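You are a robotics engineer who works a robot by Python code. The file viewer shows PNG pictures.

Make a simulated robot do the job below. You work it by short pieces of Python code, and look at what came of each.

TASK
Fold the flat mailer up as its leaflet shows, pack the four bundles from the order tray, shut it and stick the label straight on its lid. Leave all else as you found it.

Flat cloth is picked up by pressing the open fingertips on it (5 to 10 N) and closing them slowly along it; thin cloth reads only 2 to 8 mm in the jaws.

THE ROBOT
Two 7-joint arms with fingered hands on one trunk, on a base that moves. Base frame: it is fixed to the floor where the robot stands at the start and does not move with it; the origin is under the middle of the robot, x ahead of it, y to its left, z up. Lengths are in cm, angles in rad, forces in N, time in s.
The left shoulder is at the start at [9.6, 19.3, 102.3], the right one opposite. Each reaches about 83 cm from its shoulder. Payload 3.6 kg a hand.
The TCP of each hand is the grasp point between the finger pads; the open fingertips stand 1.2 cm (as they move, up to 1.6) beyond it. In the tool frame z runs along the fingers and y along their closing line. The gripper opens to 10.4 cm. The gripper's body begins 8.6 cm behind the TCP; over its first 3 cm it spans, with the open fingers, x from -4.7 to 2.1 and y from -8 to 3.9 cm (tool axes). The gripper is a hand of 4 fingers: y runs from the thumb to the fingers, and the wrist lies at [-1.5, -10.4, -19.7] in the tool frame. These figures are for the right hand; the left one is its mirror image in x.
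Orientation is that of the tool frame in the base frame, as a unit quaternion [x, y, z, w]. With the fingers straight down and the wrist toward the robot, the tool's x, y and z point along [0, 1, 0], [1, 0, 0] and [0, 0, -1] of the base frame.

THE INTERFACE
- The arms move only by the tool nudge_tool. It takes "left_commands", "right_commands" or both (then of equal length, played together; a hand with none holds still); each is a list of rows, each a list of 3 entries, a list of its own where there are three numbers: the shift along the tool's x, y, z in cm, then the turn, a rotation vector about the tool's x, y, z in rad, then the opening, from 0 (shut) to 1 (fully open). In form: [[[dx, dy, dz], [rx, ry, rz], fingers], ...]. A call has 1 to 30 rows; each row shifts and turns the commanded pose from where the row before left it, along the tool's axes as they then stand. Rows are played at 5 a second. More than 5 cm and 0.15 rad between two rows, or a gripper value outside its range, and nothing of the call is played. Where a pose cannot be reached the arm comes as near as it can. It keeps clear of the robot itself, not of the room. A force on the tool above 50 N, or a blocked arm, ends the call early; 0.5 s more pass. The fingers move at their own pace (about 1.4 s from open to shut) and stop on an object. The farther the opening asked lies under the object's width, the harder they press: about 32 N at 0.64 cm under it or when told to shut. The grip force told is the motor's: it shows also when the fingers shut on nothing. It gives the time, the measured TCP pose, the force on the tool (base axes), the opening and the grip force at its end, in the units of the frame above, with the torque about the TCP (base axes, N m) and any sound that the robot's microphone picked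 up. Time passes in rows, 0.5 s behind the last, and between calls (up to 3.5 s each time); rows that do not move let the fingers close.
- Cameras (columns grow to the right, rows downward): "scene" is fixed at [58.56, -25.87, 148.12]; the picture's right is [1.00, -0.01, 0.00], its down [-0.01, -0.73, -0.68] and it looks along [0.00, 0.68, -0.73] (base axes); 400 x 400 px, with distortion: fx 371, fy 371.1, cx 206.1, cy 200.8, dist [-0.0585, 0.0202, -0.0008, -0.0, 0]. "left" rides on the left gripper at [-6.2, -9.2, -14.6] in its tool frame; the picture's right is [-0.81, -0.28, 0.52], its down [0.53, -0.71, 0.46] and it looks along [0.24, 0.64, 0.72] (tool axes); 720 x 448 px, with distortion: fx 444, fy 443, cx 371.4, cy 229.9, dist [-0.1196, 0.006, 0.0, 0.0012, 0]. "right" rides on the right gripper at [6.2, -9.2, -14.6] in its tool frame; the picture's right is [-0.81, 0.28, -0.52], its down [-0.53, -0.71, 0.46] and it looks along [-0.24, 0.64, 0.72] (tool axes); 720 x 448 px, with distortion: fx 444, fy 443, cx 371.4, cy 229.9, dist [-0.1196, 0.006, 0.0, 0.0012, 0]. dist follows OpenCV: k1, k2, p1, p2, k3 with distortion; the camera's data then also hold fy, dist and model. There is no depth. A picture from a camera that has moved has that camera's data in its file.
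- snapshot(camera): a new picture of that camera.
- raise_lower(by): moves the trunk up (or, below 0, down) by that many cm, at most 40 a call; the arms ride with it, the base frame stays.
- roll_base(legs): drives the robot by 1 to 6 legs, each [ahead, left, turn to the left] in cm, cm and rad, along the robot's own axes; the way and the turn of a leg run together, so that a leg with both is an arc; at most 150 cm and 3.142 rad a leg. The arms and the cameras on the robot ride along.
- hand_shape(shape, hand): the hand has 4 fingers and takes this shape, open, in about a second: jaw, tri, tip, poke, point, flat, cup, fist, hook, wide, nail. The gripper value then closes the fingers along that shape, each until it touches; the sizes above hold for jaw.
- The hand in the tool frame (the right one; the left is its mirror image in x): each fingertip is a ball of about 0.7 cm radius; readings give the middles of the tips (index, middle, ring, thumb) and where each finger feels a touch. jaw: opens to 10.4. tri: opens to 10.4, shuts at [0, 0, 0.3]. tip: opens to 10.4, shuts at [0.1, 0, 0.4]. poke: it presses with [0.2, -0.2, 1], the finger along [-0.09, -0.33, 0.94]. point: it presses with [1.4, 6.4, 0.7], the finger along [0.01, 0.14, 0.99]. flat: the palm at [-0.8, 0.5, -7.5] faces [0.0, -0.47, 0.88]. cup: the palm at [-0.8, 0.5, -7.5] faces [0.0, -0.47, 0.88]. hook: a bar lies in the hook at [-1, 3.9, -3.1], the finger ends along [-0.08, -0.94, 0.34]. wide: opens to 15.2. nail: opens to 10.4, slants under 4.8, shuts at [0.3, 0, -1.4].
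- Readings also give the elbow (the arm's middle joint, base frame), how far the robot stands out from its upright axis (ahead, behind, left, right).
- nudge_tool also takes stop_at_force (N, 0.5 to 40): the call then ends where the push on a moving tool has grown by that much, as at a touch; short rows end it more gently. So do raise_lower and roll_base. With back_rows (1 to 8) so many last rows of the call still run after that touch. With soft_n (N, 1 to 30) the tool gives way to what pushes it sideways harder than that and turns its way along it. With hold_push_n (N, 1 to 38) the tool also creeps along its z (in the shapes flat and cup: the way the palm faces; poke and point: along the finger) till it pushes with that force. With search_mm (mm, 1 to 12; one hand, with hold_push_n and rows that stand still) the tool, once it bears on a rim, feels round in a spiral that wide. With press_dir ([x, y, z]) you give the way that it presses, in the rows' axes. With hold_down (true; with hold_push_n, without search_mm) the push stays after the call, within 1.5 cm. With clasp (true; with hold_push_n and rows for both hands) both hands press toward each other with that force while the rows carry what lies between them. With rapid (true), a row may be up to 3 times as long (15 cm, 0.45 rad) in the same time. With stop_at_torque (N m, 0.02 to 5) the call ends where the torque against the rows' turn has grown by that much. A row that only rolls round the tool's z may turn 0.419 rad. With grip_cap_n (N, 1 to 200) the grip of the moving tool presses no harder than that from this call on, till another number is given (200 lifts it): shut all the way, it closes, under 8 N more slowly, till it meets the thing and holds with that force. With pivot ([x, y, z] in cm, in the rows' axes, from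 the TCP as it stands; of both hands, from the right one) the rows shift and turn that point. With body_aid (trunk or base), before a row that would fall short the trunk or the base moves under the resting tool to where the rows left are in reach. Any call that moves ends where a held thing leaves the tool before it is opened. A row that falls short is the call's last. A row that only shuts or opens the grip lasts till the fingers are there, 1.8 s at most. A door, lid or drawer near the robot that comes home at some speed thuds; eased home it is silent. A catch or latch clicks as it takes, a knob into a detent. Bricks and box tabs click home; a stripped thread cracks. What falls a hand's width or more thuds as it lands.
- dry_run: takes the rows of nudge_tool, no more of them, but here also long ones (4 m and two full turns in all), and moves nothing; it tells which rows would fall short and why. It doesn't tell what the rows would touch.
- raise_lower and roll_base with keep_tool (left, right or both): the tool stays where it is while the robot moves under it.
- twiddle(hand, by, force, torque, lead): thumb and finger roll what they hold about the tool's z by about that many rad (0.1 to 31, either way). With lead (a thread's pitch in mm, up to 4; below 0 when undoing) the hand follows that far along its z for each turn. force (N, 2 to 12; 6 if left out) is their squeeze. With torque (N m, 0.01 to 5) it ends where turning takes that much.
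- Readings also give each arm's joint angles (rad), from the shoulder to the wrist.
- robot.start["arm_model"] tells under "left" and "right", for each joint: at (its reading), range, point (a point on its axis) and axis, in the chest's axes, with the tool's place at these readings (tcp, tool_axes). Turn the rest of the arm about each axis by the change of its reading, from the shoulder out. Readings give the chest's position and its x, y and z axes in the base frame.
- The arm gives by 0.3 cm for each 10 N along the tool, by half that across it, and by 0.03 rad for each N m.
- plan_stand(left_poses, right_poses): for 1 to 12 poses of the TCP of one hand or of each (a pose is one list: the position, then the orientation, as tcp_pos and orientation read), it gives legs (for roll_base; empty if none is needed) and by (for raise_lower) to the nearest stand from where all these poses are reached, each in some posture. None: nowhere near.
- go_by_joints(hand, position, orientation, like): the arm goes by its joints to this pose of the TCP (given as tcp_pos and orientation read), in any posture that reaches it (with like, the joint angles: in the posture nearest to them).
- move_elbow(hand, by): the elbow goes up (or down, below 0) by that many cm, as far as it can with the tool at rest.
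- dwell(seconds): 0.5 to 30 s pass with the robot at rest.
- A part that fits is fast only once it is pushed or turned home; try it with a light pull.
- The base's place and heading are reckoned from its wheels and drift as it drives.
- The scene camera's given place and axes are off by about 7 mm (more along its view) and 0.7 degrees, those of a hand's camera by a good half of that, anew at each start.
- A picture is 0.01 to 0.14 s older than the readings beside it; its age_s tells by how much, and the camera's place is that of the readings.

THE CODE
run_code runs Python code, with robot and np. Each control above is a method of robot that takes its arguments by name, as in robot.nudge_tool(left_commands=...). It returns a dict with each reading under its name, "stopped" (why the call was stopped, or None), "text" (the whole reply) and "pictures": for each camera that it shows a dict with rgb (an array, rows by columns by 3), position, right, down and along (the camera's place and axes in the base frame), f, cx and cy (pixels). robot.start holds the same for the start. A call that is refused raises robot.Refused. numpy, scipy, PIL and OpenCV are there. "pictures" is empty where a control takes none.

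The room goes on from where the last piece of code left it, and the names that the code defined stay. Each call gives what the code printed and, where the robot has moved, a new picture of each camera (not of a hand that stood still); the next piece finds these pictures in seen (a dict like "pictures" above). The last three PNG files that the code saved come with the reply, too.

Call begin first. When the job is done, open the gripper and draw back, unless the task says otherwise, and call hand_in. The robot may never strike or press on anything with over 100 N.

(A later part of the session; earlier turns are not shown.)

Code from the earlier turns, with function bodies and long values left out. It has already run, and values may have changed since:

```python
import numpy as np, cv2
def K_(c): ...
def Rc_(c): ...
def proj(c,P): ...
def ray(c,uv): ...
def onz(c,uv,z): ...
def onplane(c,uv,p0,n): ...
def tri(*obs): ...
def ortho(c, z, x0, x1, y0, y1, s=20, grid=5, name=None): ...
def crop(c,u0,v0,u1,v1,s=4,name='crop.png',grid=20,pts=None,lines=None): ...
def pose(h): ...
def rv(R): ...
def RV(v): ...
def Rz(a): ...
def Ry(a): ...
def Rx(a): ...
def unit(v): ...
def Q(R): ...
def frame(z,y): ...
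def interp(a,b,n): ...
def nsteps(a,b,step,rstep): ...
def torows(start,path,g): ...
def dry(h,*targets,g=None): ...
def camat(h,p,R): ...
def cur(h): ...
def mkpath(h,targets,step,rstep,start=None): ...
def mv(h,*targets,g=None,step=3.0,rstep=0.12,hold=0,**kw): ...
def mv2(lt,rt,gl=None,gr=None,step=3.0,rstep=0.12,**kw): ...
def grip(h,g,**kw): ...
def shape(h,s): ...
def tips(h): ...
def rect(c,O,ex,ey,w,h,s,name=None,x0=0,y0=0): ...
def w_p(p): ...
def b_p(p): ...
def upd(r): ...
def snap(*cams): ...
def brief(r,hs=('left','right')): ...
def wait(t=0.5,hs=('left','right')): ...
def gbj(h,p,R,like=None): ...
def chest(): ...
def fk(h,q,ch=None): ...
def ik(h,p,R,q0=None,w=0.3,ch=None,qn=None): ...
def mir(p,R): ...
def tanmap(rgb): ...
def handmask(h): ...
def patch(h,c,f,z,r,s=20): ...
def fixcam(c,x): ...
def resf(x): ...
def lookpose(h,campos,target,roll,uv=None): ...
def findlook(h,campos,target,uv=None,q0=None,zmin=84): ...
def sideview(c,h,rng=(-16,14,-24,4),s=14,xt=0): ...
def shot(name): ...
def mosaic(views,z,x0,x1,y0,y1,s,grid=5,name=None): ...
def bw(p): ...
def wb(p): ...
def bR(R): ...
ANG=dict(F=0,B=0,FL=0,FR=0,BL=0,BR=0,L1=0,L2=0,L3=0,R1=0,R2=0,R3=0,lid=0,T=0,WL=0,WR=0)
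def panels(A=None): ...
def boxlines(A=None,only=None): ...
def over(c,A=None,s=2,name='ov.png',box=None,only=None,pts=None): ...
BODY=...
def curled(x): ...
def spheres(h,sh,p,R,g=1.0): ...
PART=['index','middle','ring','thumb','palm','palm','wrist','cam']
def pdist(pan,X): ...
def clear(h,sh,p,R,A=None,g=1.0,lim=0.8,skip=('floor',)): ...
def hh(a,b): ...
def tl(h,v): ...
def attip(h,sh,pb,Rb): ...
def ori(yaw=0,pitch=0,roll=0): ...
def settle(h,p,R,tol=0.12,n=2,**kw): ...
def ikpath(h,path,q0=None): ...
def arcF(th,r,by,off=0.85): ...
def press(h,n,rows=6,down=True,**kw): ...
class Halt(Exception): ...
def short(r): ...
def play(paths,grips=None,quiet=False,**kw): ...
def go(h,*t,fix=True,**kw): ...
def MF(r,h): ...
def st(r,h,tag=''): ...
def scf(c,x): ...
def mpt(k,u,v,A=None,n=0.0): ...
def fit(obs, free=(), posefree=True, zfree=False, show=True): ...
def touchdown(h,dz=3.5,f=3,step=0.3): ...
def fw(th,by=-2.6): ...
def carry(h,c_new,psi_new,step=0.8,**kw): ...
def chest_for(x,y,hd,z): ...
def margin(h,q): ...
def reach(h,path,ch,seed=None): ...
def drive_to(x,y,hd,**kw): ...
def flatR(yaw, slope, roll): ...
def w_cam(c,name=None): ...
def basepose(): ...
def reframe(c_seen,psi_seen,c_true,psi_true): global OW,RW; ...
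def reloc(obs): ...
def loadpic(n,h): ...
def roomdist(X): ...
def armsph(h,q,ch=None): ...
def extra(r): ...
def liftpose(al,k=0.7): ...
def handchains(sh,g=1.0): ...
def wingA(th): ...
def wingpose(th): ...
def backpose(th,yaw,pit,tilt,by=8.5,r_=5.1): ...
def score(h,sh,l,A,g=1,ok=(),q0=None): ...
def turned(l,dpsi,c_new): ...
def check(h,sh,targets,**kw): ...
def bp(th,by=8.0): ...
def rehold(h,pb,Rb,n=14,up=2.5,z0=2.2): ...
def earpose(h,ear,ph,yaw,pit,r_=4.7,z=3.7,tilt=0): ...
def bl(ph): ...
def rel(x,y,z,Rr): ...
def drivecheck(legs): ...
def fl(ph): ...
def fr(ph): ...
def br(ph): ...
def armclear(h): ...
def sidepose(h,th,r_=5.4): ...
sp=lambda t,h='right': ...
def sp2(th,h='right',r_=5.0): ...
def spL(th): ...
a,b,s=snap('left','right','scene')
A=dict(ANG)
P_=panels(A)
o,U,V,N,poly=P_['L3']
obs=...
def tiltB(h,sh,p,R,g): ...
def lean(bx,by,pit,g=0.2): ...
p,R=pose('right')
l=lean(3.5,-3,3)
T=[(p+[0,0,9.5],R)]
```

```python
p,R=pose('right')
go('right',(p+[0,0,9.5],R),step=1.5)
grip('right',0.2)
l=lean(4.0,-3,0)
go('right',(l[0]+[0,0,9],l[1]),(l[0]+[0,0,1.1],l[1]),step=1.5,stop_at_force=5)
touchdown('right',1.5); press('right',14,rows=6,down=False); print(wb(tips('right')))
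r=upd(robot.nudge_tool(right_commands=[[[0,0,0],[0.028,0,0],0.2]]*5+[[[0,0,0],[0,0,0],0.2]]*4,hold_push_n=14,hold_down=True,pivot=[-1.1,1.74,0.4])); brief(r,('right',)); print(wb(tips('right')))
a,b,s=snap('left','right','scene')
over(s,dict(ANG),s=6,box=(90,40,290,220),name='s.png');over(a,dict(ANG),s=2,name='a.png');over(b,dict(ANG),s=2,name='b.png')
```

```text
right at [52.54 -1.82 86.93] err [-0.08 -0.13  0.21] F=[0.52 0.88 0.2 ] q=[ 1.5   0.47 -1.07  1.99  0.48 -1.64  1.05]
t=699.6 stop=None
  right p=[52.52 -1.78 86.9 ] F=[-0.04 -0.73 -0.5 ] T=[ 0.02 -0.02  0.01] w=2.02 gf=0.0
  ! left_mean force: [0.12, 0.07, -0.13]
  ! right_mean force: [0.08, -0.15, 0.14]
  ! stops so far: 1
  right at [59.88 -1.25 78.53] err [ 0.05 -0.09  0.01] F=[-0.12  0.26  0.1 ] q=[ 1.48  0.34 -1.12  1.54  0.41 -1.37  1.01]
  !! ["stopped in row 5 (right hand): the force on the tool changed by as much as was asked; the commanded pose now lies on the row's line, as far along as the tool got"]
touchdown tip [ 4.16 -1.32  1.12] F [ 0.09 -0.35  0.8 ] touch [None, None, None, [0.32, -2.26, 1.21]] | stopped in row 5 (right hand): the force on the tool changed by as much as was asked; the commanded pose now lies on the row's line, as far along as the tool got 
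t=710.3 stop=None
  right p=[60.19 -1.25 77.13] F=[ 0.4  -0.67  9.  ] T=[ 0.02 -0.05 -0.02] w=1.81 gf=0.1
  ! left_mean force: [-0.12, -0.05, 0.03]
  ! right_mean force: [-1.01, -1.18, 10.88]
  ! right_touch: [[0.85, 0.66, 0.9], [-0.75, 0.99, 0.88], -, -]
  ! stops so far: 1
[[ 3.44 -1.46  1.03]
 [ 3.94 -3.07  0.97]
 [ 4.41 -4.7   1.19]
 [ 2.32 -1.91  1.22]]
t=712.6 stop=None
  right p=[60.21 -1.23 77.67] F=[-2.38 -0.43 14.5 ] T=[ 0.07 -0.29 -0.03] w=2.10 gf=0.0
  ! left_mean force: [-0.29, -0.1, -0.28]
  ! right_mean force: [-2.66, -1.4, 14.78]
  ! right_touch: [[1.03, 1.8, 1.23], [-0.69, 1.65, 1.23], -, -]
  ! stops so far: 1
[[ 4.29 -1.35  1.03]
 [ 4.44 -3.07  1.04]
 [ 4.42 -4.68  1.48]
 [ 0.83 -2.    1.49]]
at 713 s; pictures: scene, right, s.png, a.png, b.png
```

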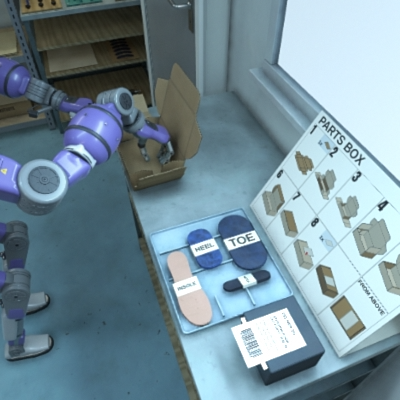

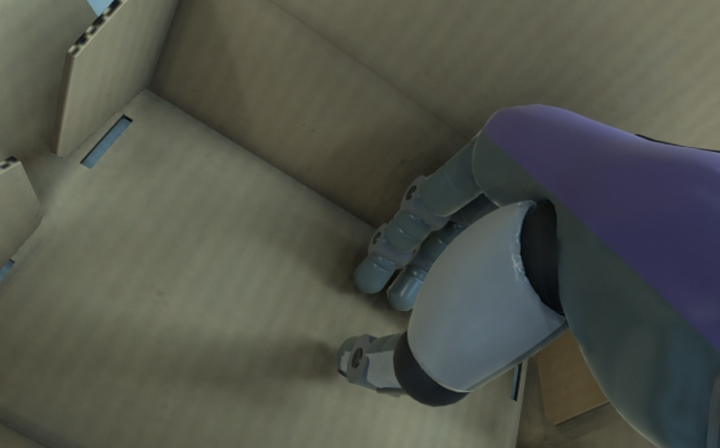

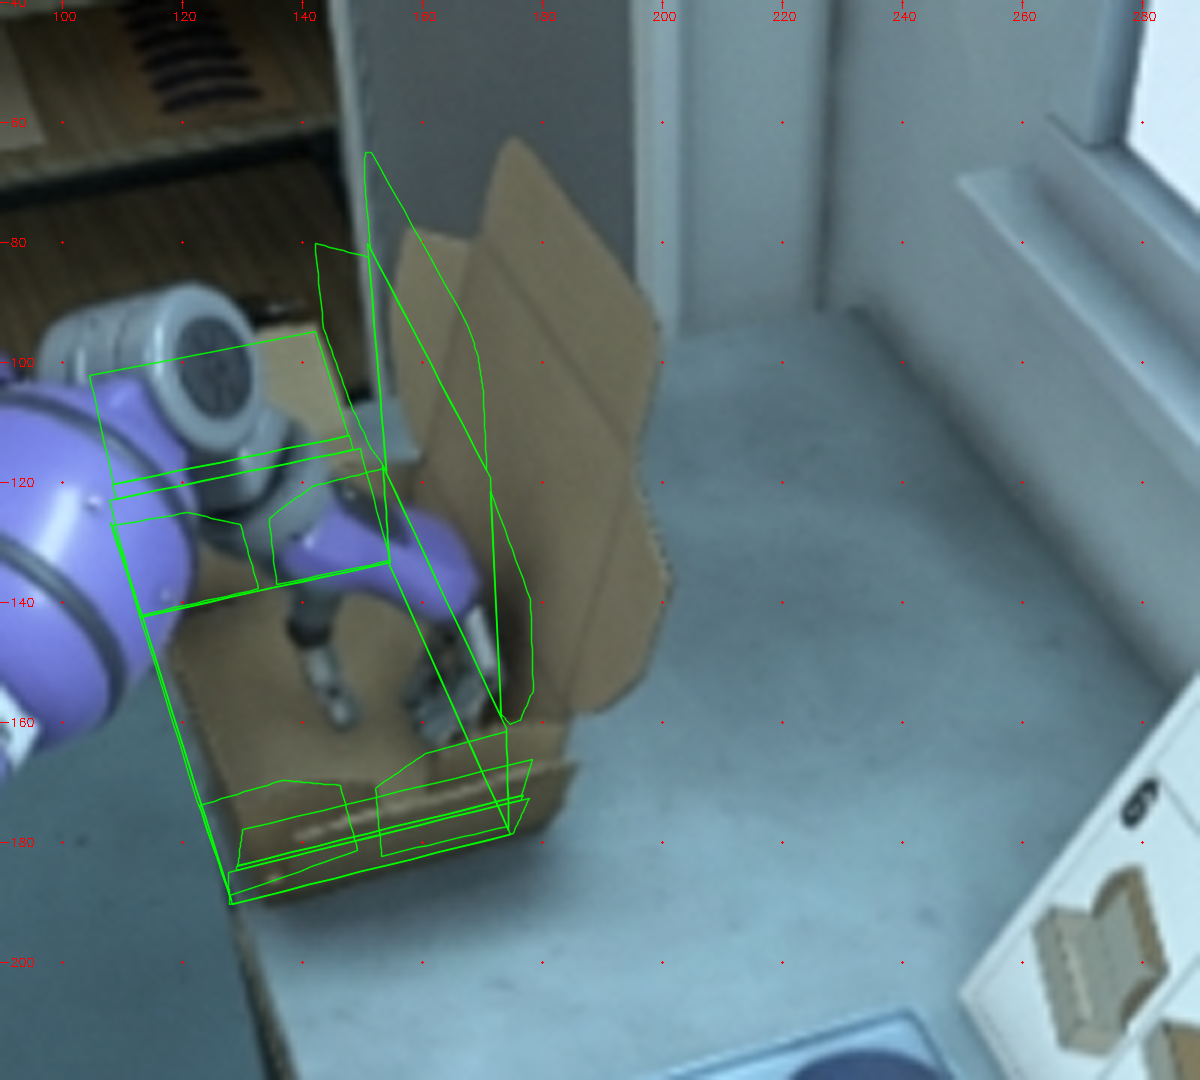

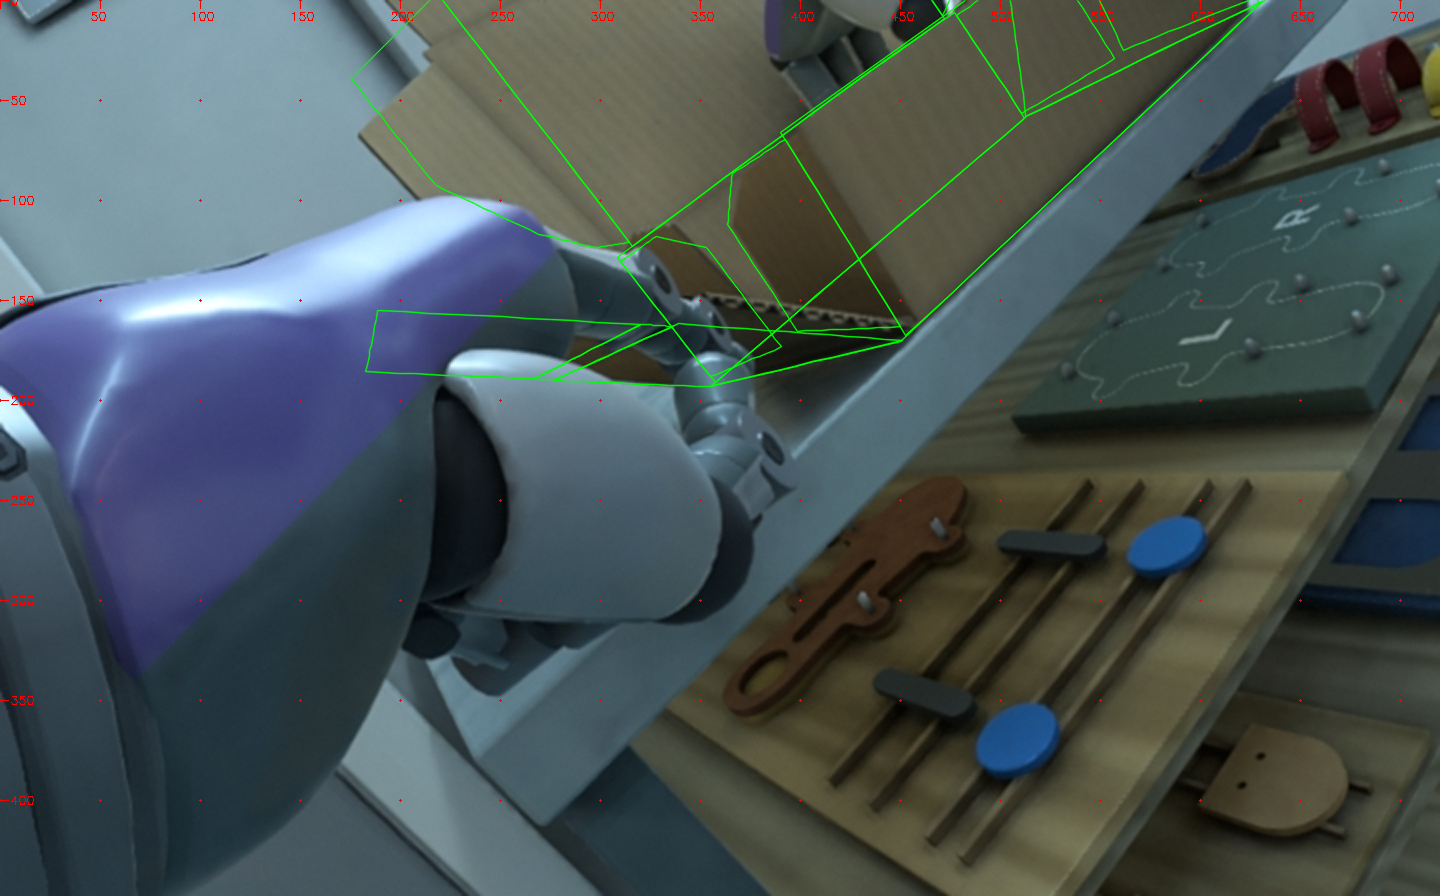

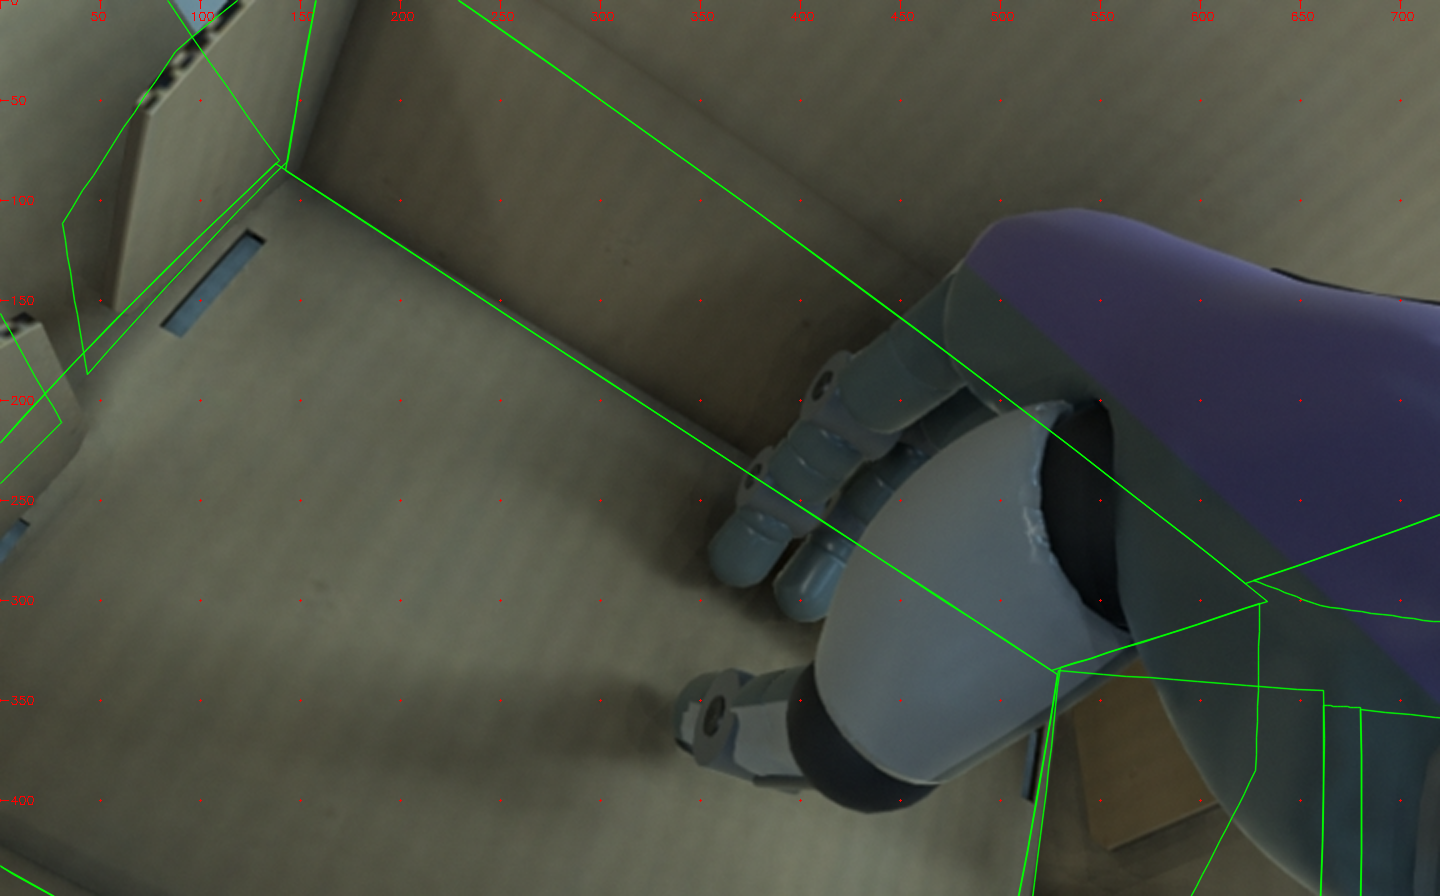

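```python
ANG0=dict(ANG)
obs=[(b,('floor',3.52,10.67,0.15),(106,141)),(a,('floor',-6.75,11.2),(457,160)),(a,('F',6.3,11.1),(392,67)),(b,('floor',2.25,-10.67,0.15),(515,400)),(b,('floor',-2.25,10.67,0.15),(12,262)),
 (a,('WL',5.4,10.5),(179,68)),(b,('BL',6.2,0.3,0.15),(57,155))]
fit(obs,free=['F','B','lid','BL'])
over(s,dict(ANG),s=6,box=(90,40,290,220),name='s.png');over(a,dict(ANG),s=2,name='a.png');over(b,dict(ANG),s=2,name='b.png')
```

```text
fit c [57.95  0.24 76.05] psi 3.09 deg {'F': np.float64(92.6), 'B': np.float64(69.7), 'lid': np.float64(1.9), 'BL': np.float64(90.8)} res [ 2.5 -1.2  2.4  1.6 -1.5 -1.9  1.9 -0.3 -6.   0.3  0.2 -0.  -0.   0. ]
at 713 s; pictures: s.png, a.png, b.png
```

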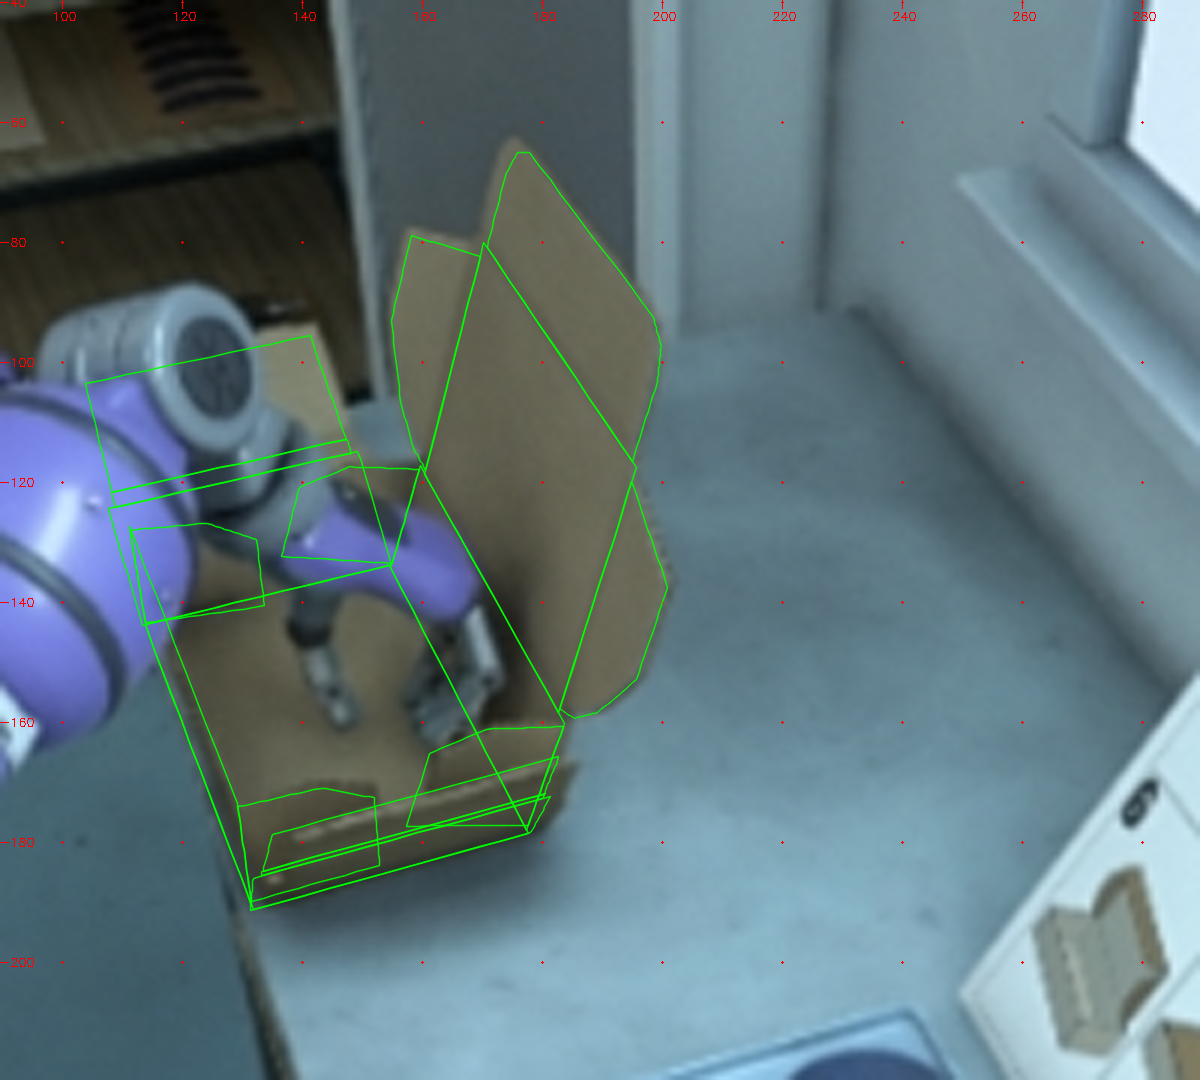

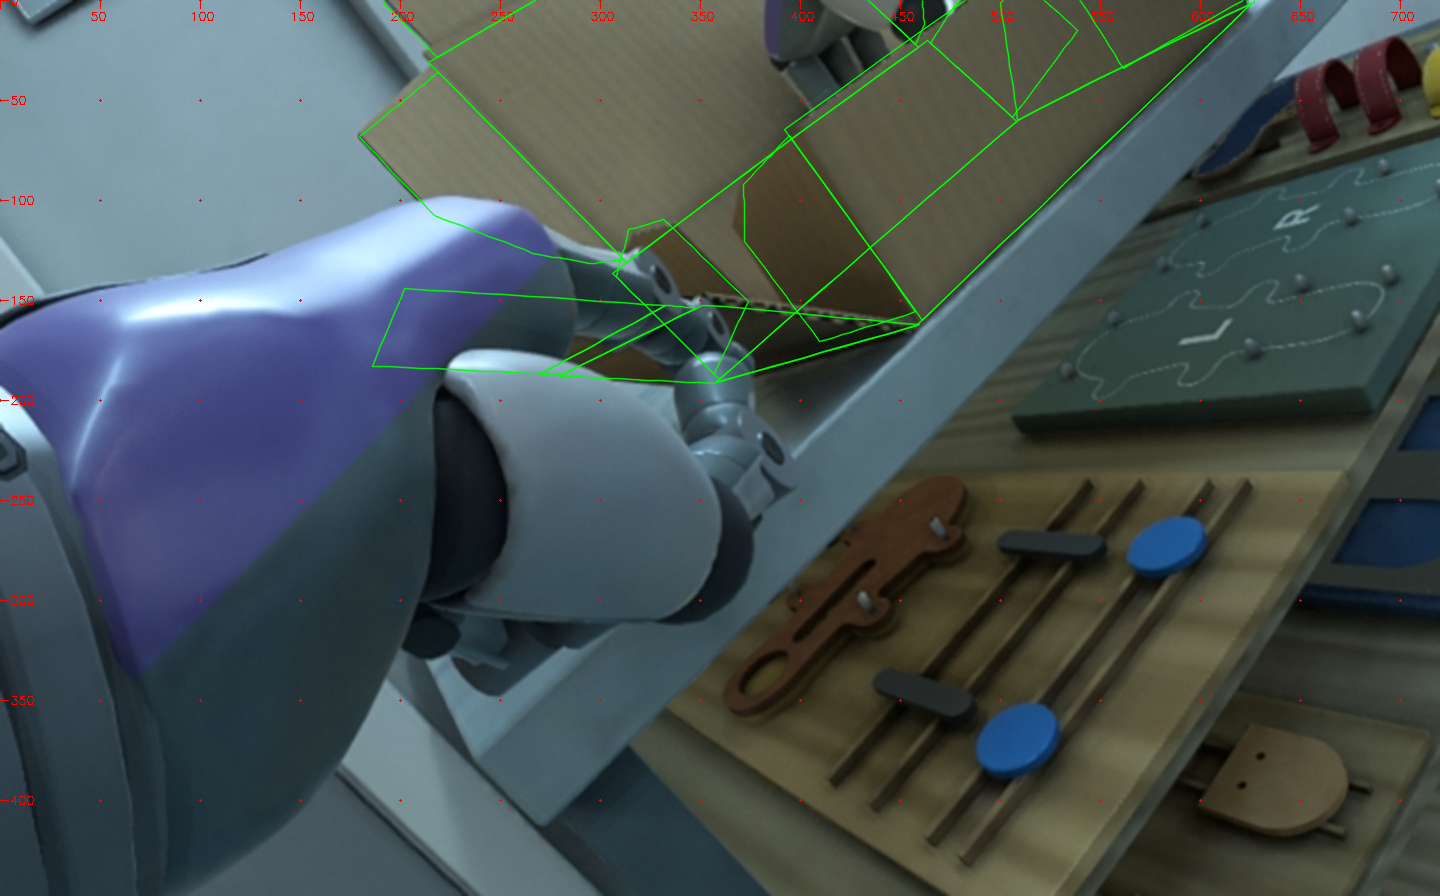

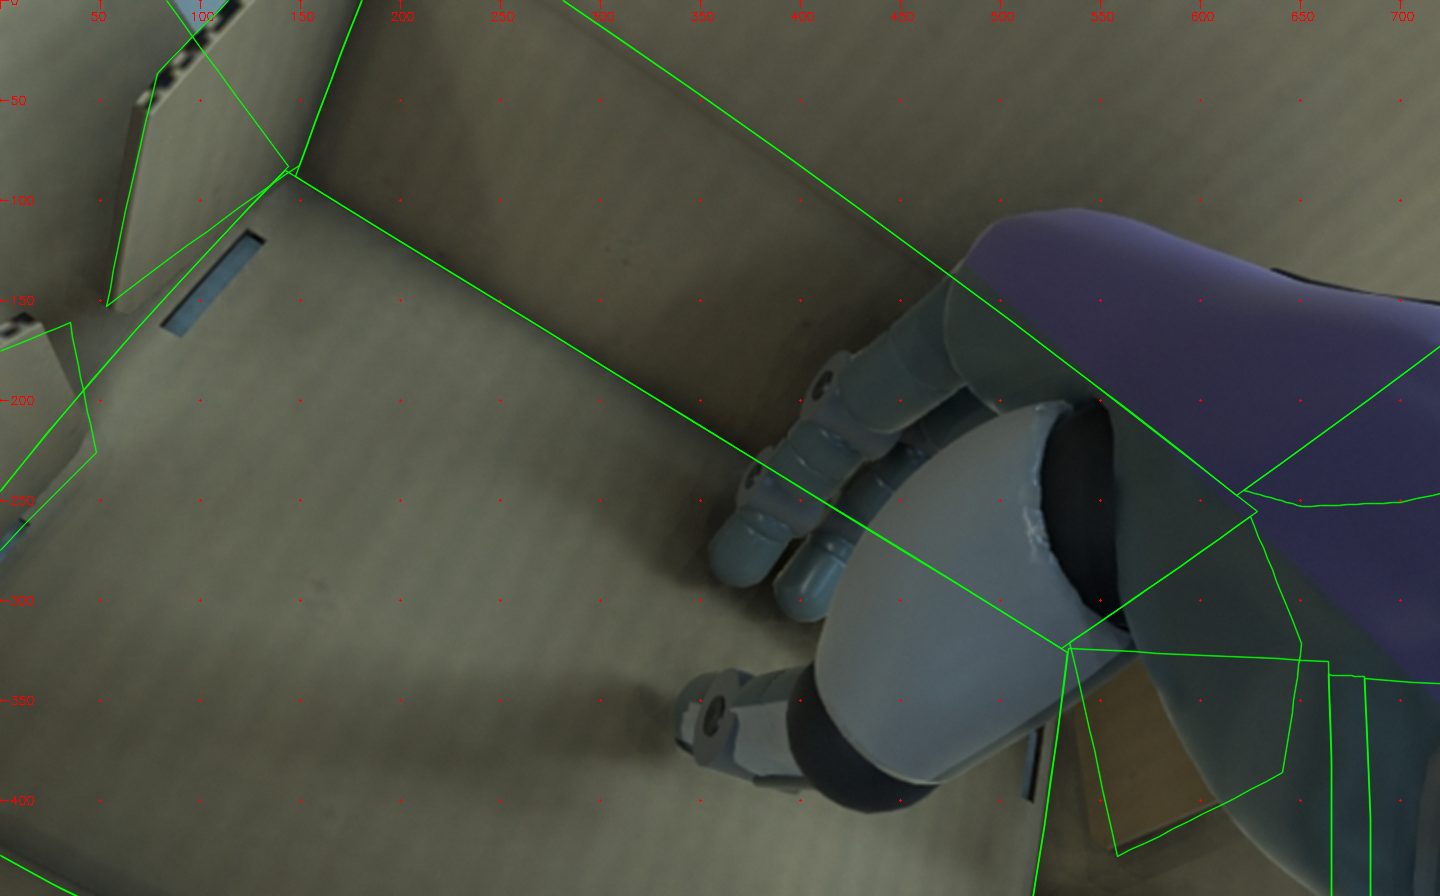

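```python
ANG['F']=86;ANG['BL']=92
r=upd(robot.nudge_tool(right_commands=[[[0,0,0],[-0.0315,0,0],0.2]]*5+[[[0,0,0],[0,0,0],0.2]]*4,hold_push_n=14,hold_down=True,pivot=[-1.1,1.74,0.4])); brief(r,('right',)); print(wb(tips('right')))
a,b,s=snap('left','right','scene')
ANG['B']=80
over(s,dict(ANG),s=6,box=(90,40,290,220),name='s.png');over(a,dict(ANG),s=2,name='a.png');over(b,dict(ANG),s=2,name='b.png')
```

```text
t=715.0 stop=None
  right p=[60.03 -1.07 77.56] F=[-1.86  0.13 14.2 ] T=[ 0.09  0.32 -0.01] w=2.20 gf=0.1
  ! left_mean force: [0.26, -0.06, -0.17]
  ! right_mean force: [-1.54, -0.53, 14.2]
  ! right_touch: [-, -, -, [0.37, -2.03, 1.14]]
  ! stops so far: 1
[[ 3.74 -0.85  1.15]
 [ 3.78 -2.59  1.16]
 [ 3.7  -4.18  1.64]
 [ 0.24 -1.38  1.14]]
at 715 s; pictures: scene, right, s.png, a.png, b.png
```

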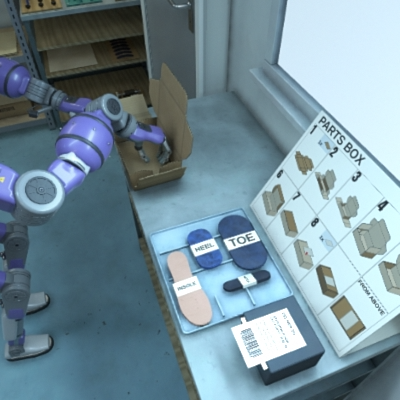

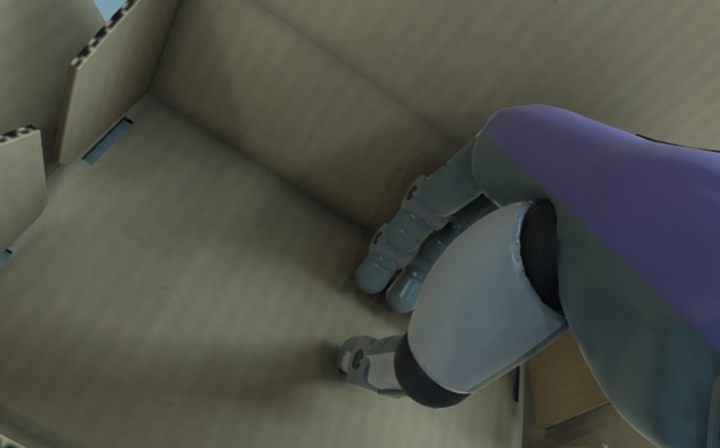

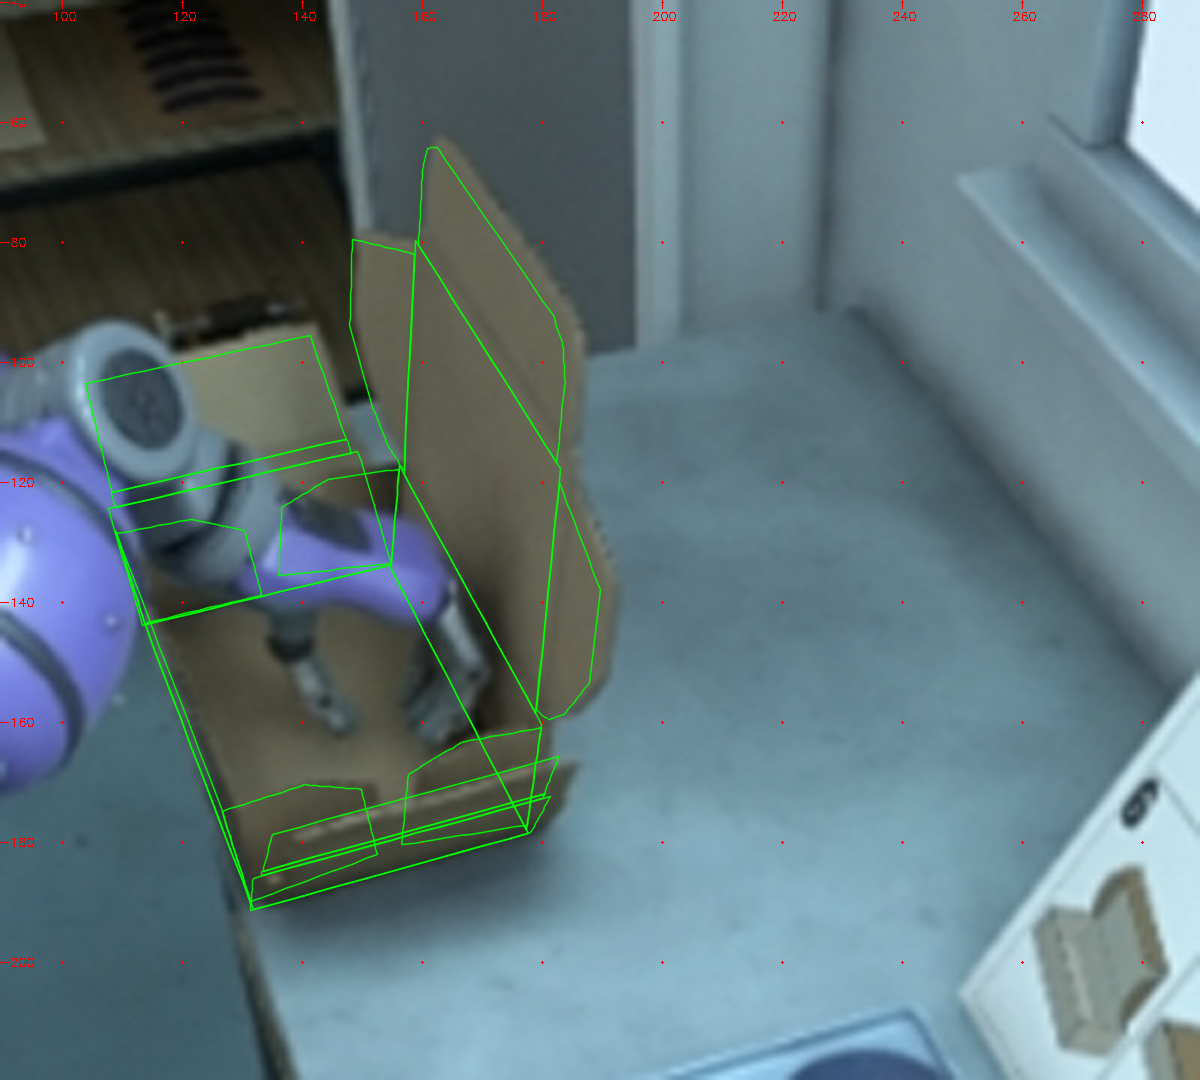

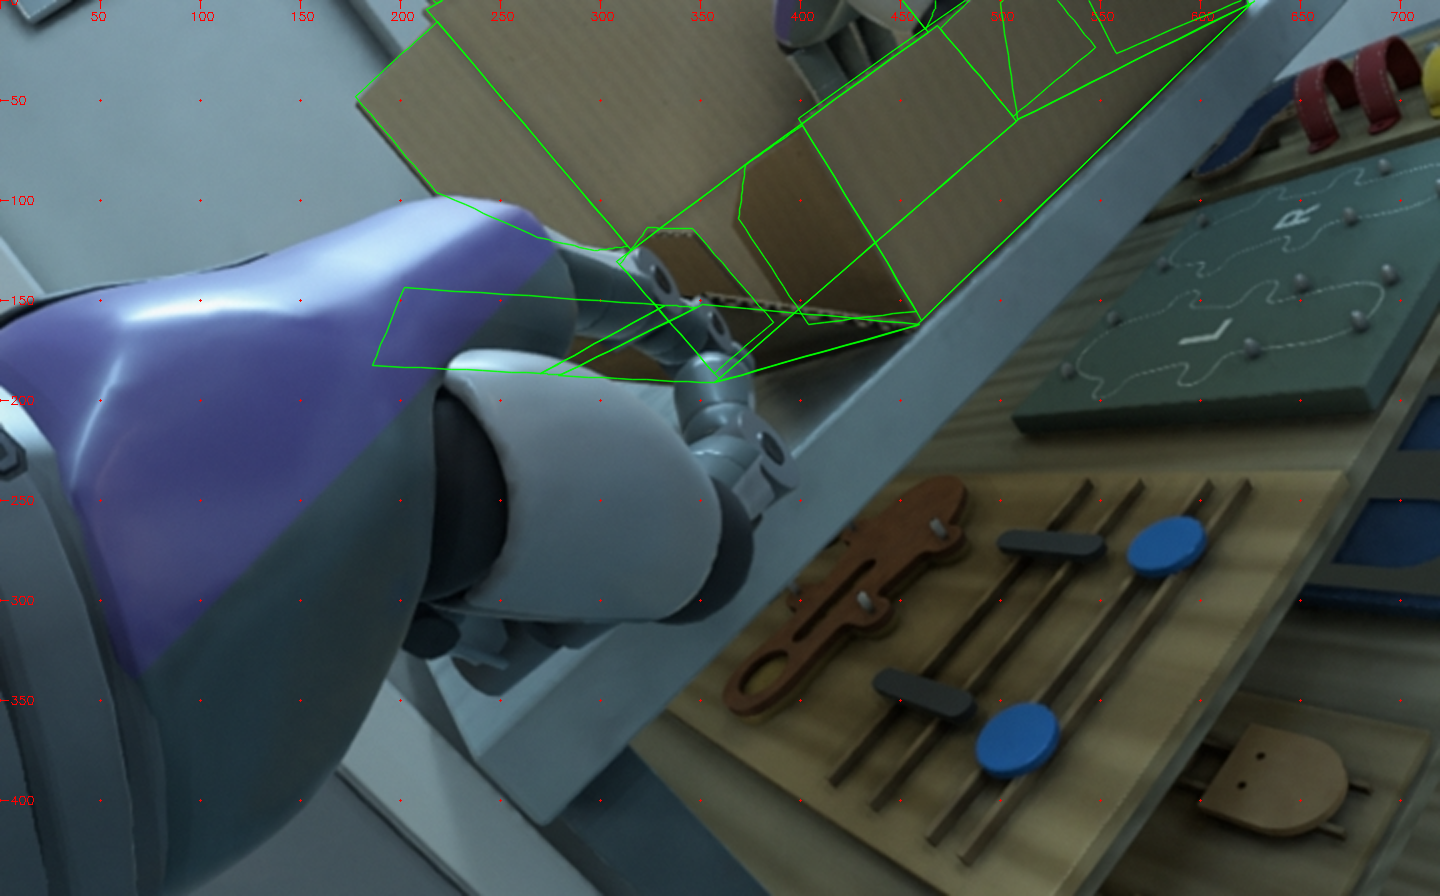

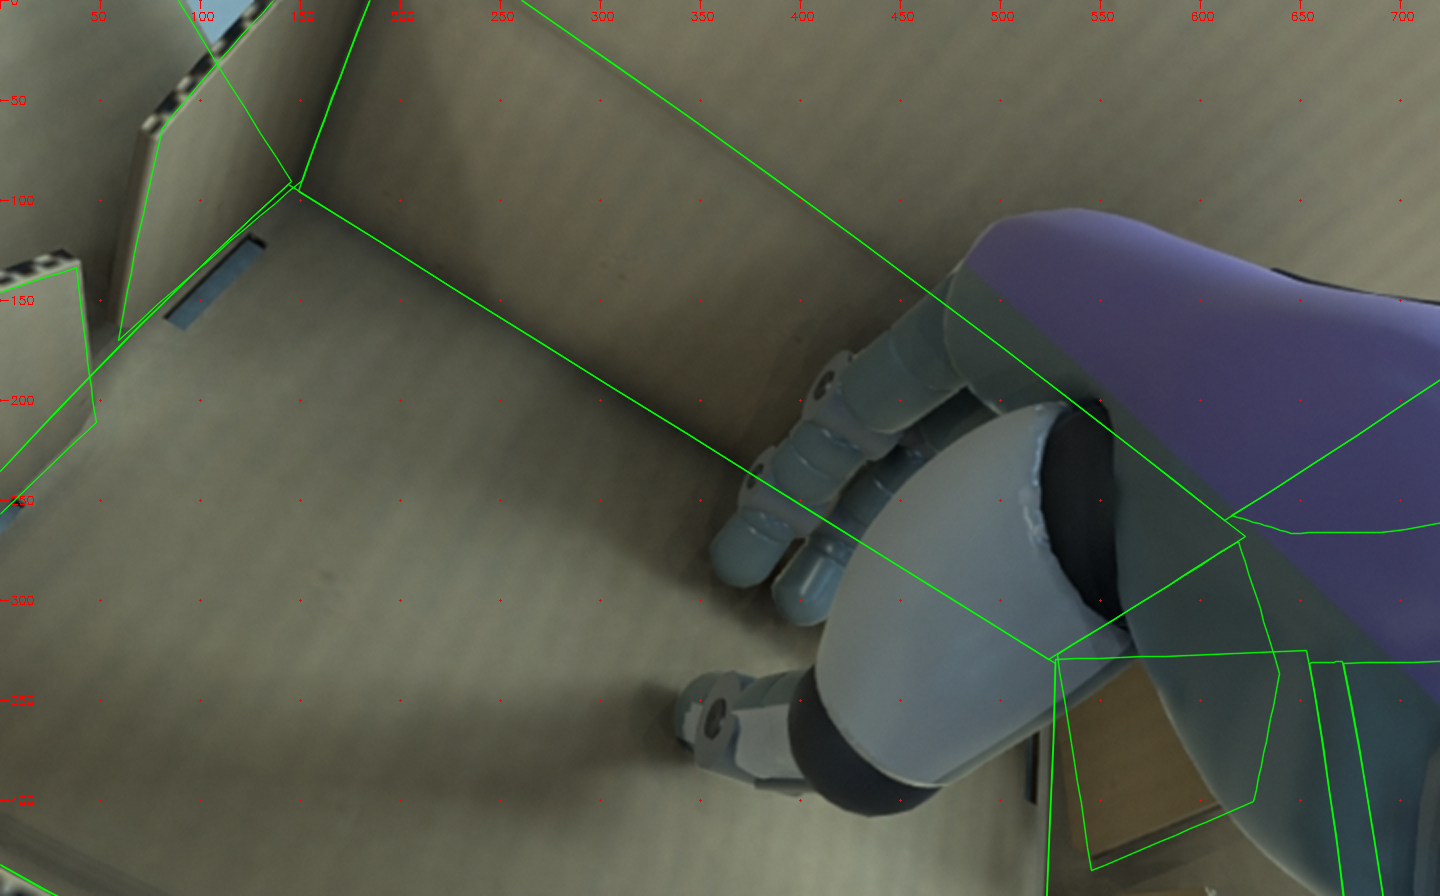

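```python
ANG['B']=79.5
print(wb(tips('left'))[0])
for t in (80,90):
    l=spL(t); print(hh(('left','point',*l),('right','jaw',*pose('right'))))
for t in (38,48,58,68,76,83,88,92):
    r=mv('left',spL(t),step=0.7,stop_at_force=6,quiet=True); st(r,'left',str(t))
    if r['stopped']: break
a,b,s=snap('left','right','scene')
A=dict(ANG);A['L1']=90
over(s,A,s=6,box=(90,40,290,220),name='s.png');over(a,A,s=2,name='a.png');over(b,A,s=2,name='b.png')
```

```text
[-6.56 16.54  2.78]
(10.3, 'index', 'cam')
(9.5, 'index', 'cam')
38 tip [-5.9  15.32  2.73] F [-0.06  0.44  0.2 ] touch None | None []
48 tip [-5.79 15.31  3.33] F [ 0.28 -0.42  0.5 ] touch [[-1.89, 6.74, -1.72], None, None, None] | None []
58 tip [-5.57 14.7   4.06] F [ 0.14  0.69 -0.3 ] touch [[-1.67, 6.42, -1.63], None, None, None] | None []
68 tip [-4.98 13.7   4.64] F [-0.25  2.    0.  ] touch [[-1.93, 6.88, 0.52], None, None, None] | None []
76 tip [-4.39 13.1   4.9 ] F [-0.49  1.02 -0.1 ] touch [[-1.92, 6.83, 0.46], None, None, None] | None []
83 tip [-3.69 12.52  5.52] F [-0.33  0.86 -0.3 ] touch [[-1.89, 6.91, 0.44], None, None, None] | None []
88 tip [-3.5  12.2   5.37] F [ 0.25  3.73 -0.1 ] touch [[-1.84, 6.69, 0.56], None, None, None] | None []
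92 tip [-3.71 12.34  5.25] F [-1.6   6.29  2.6 ] touch [[-1.7, 6.58, 0.57], None, None, None] | None []
at 723 s; pictures: scene, left, s.png, a.png, b.png
```

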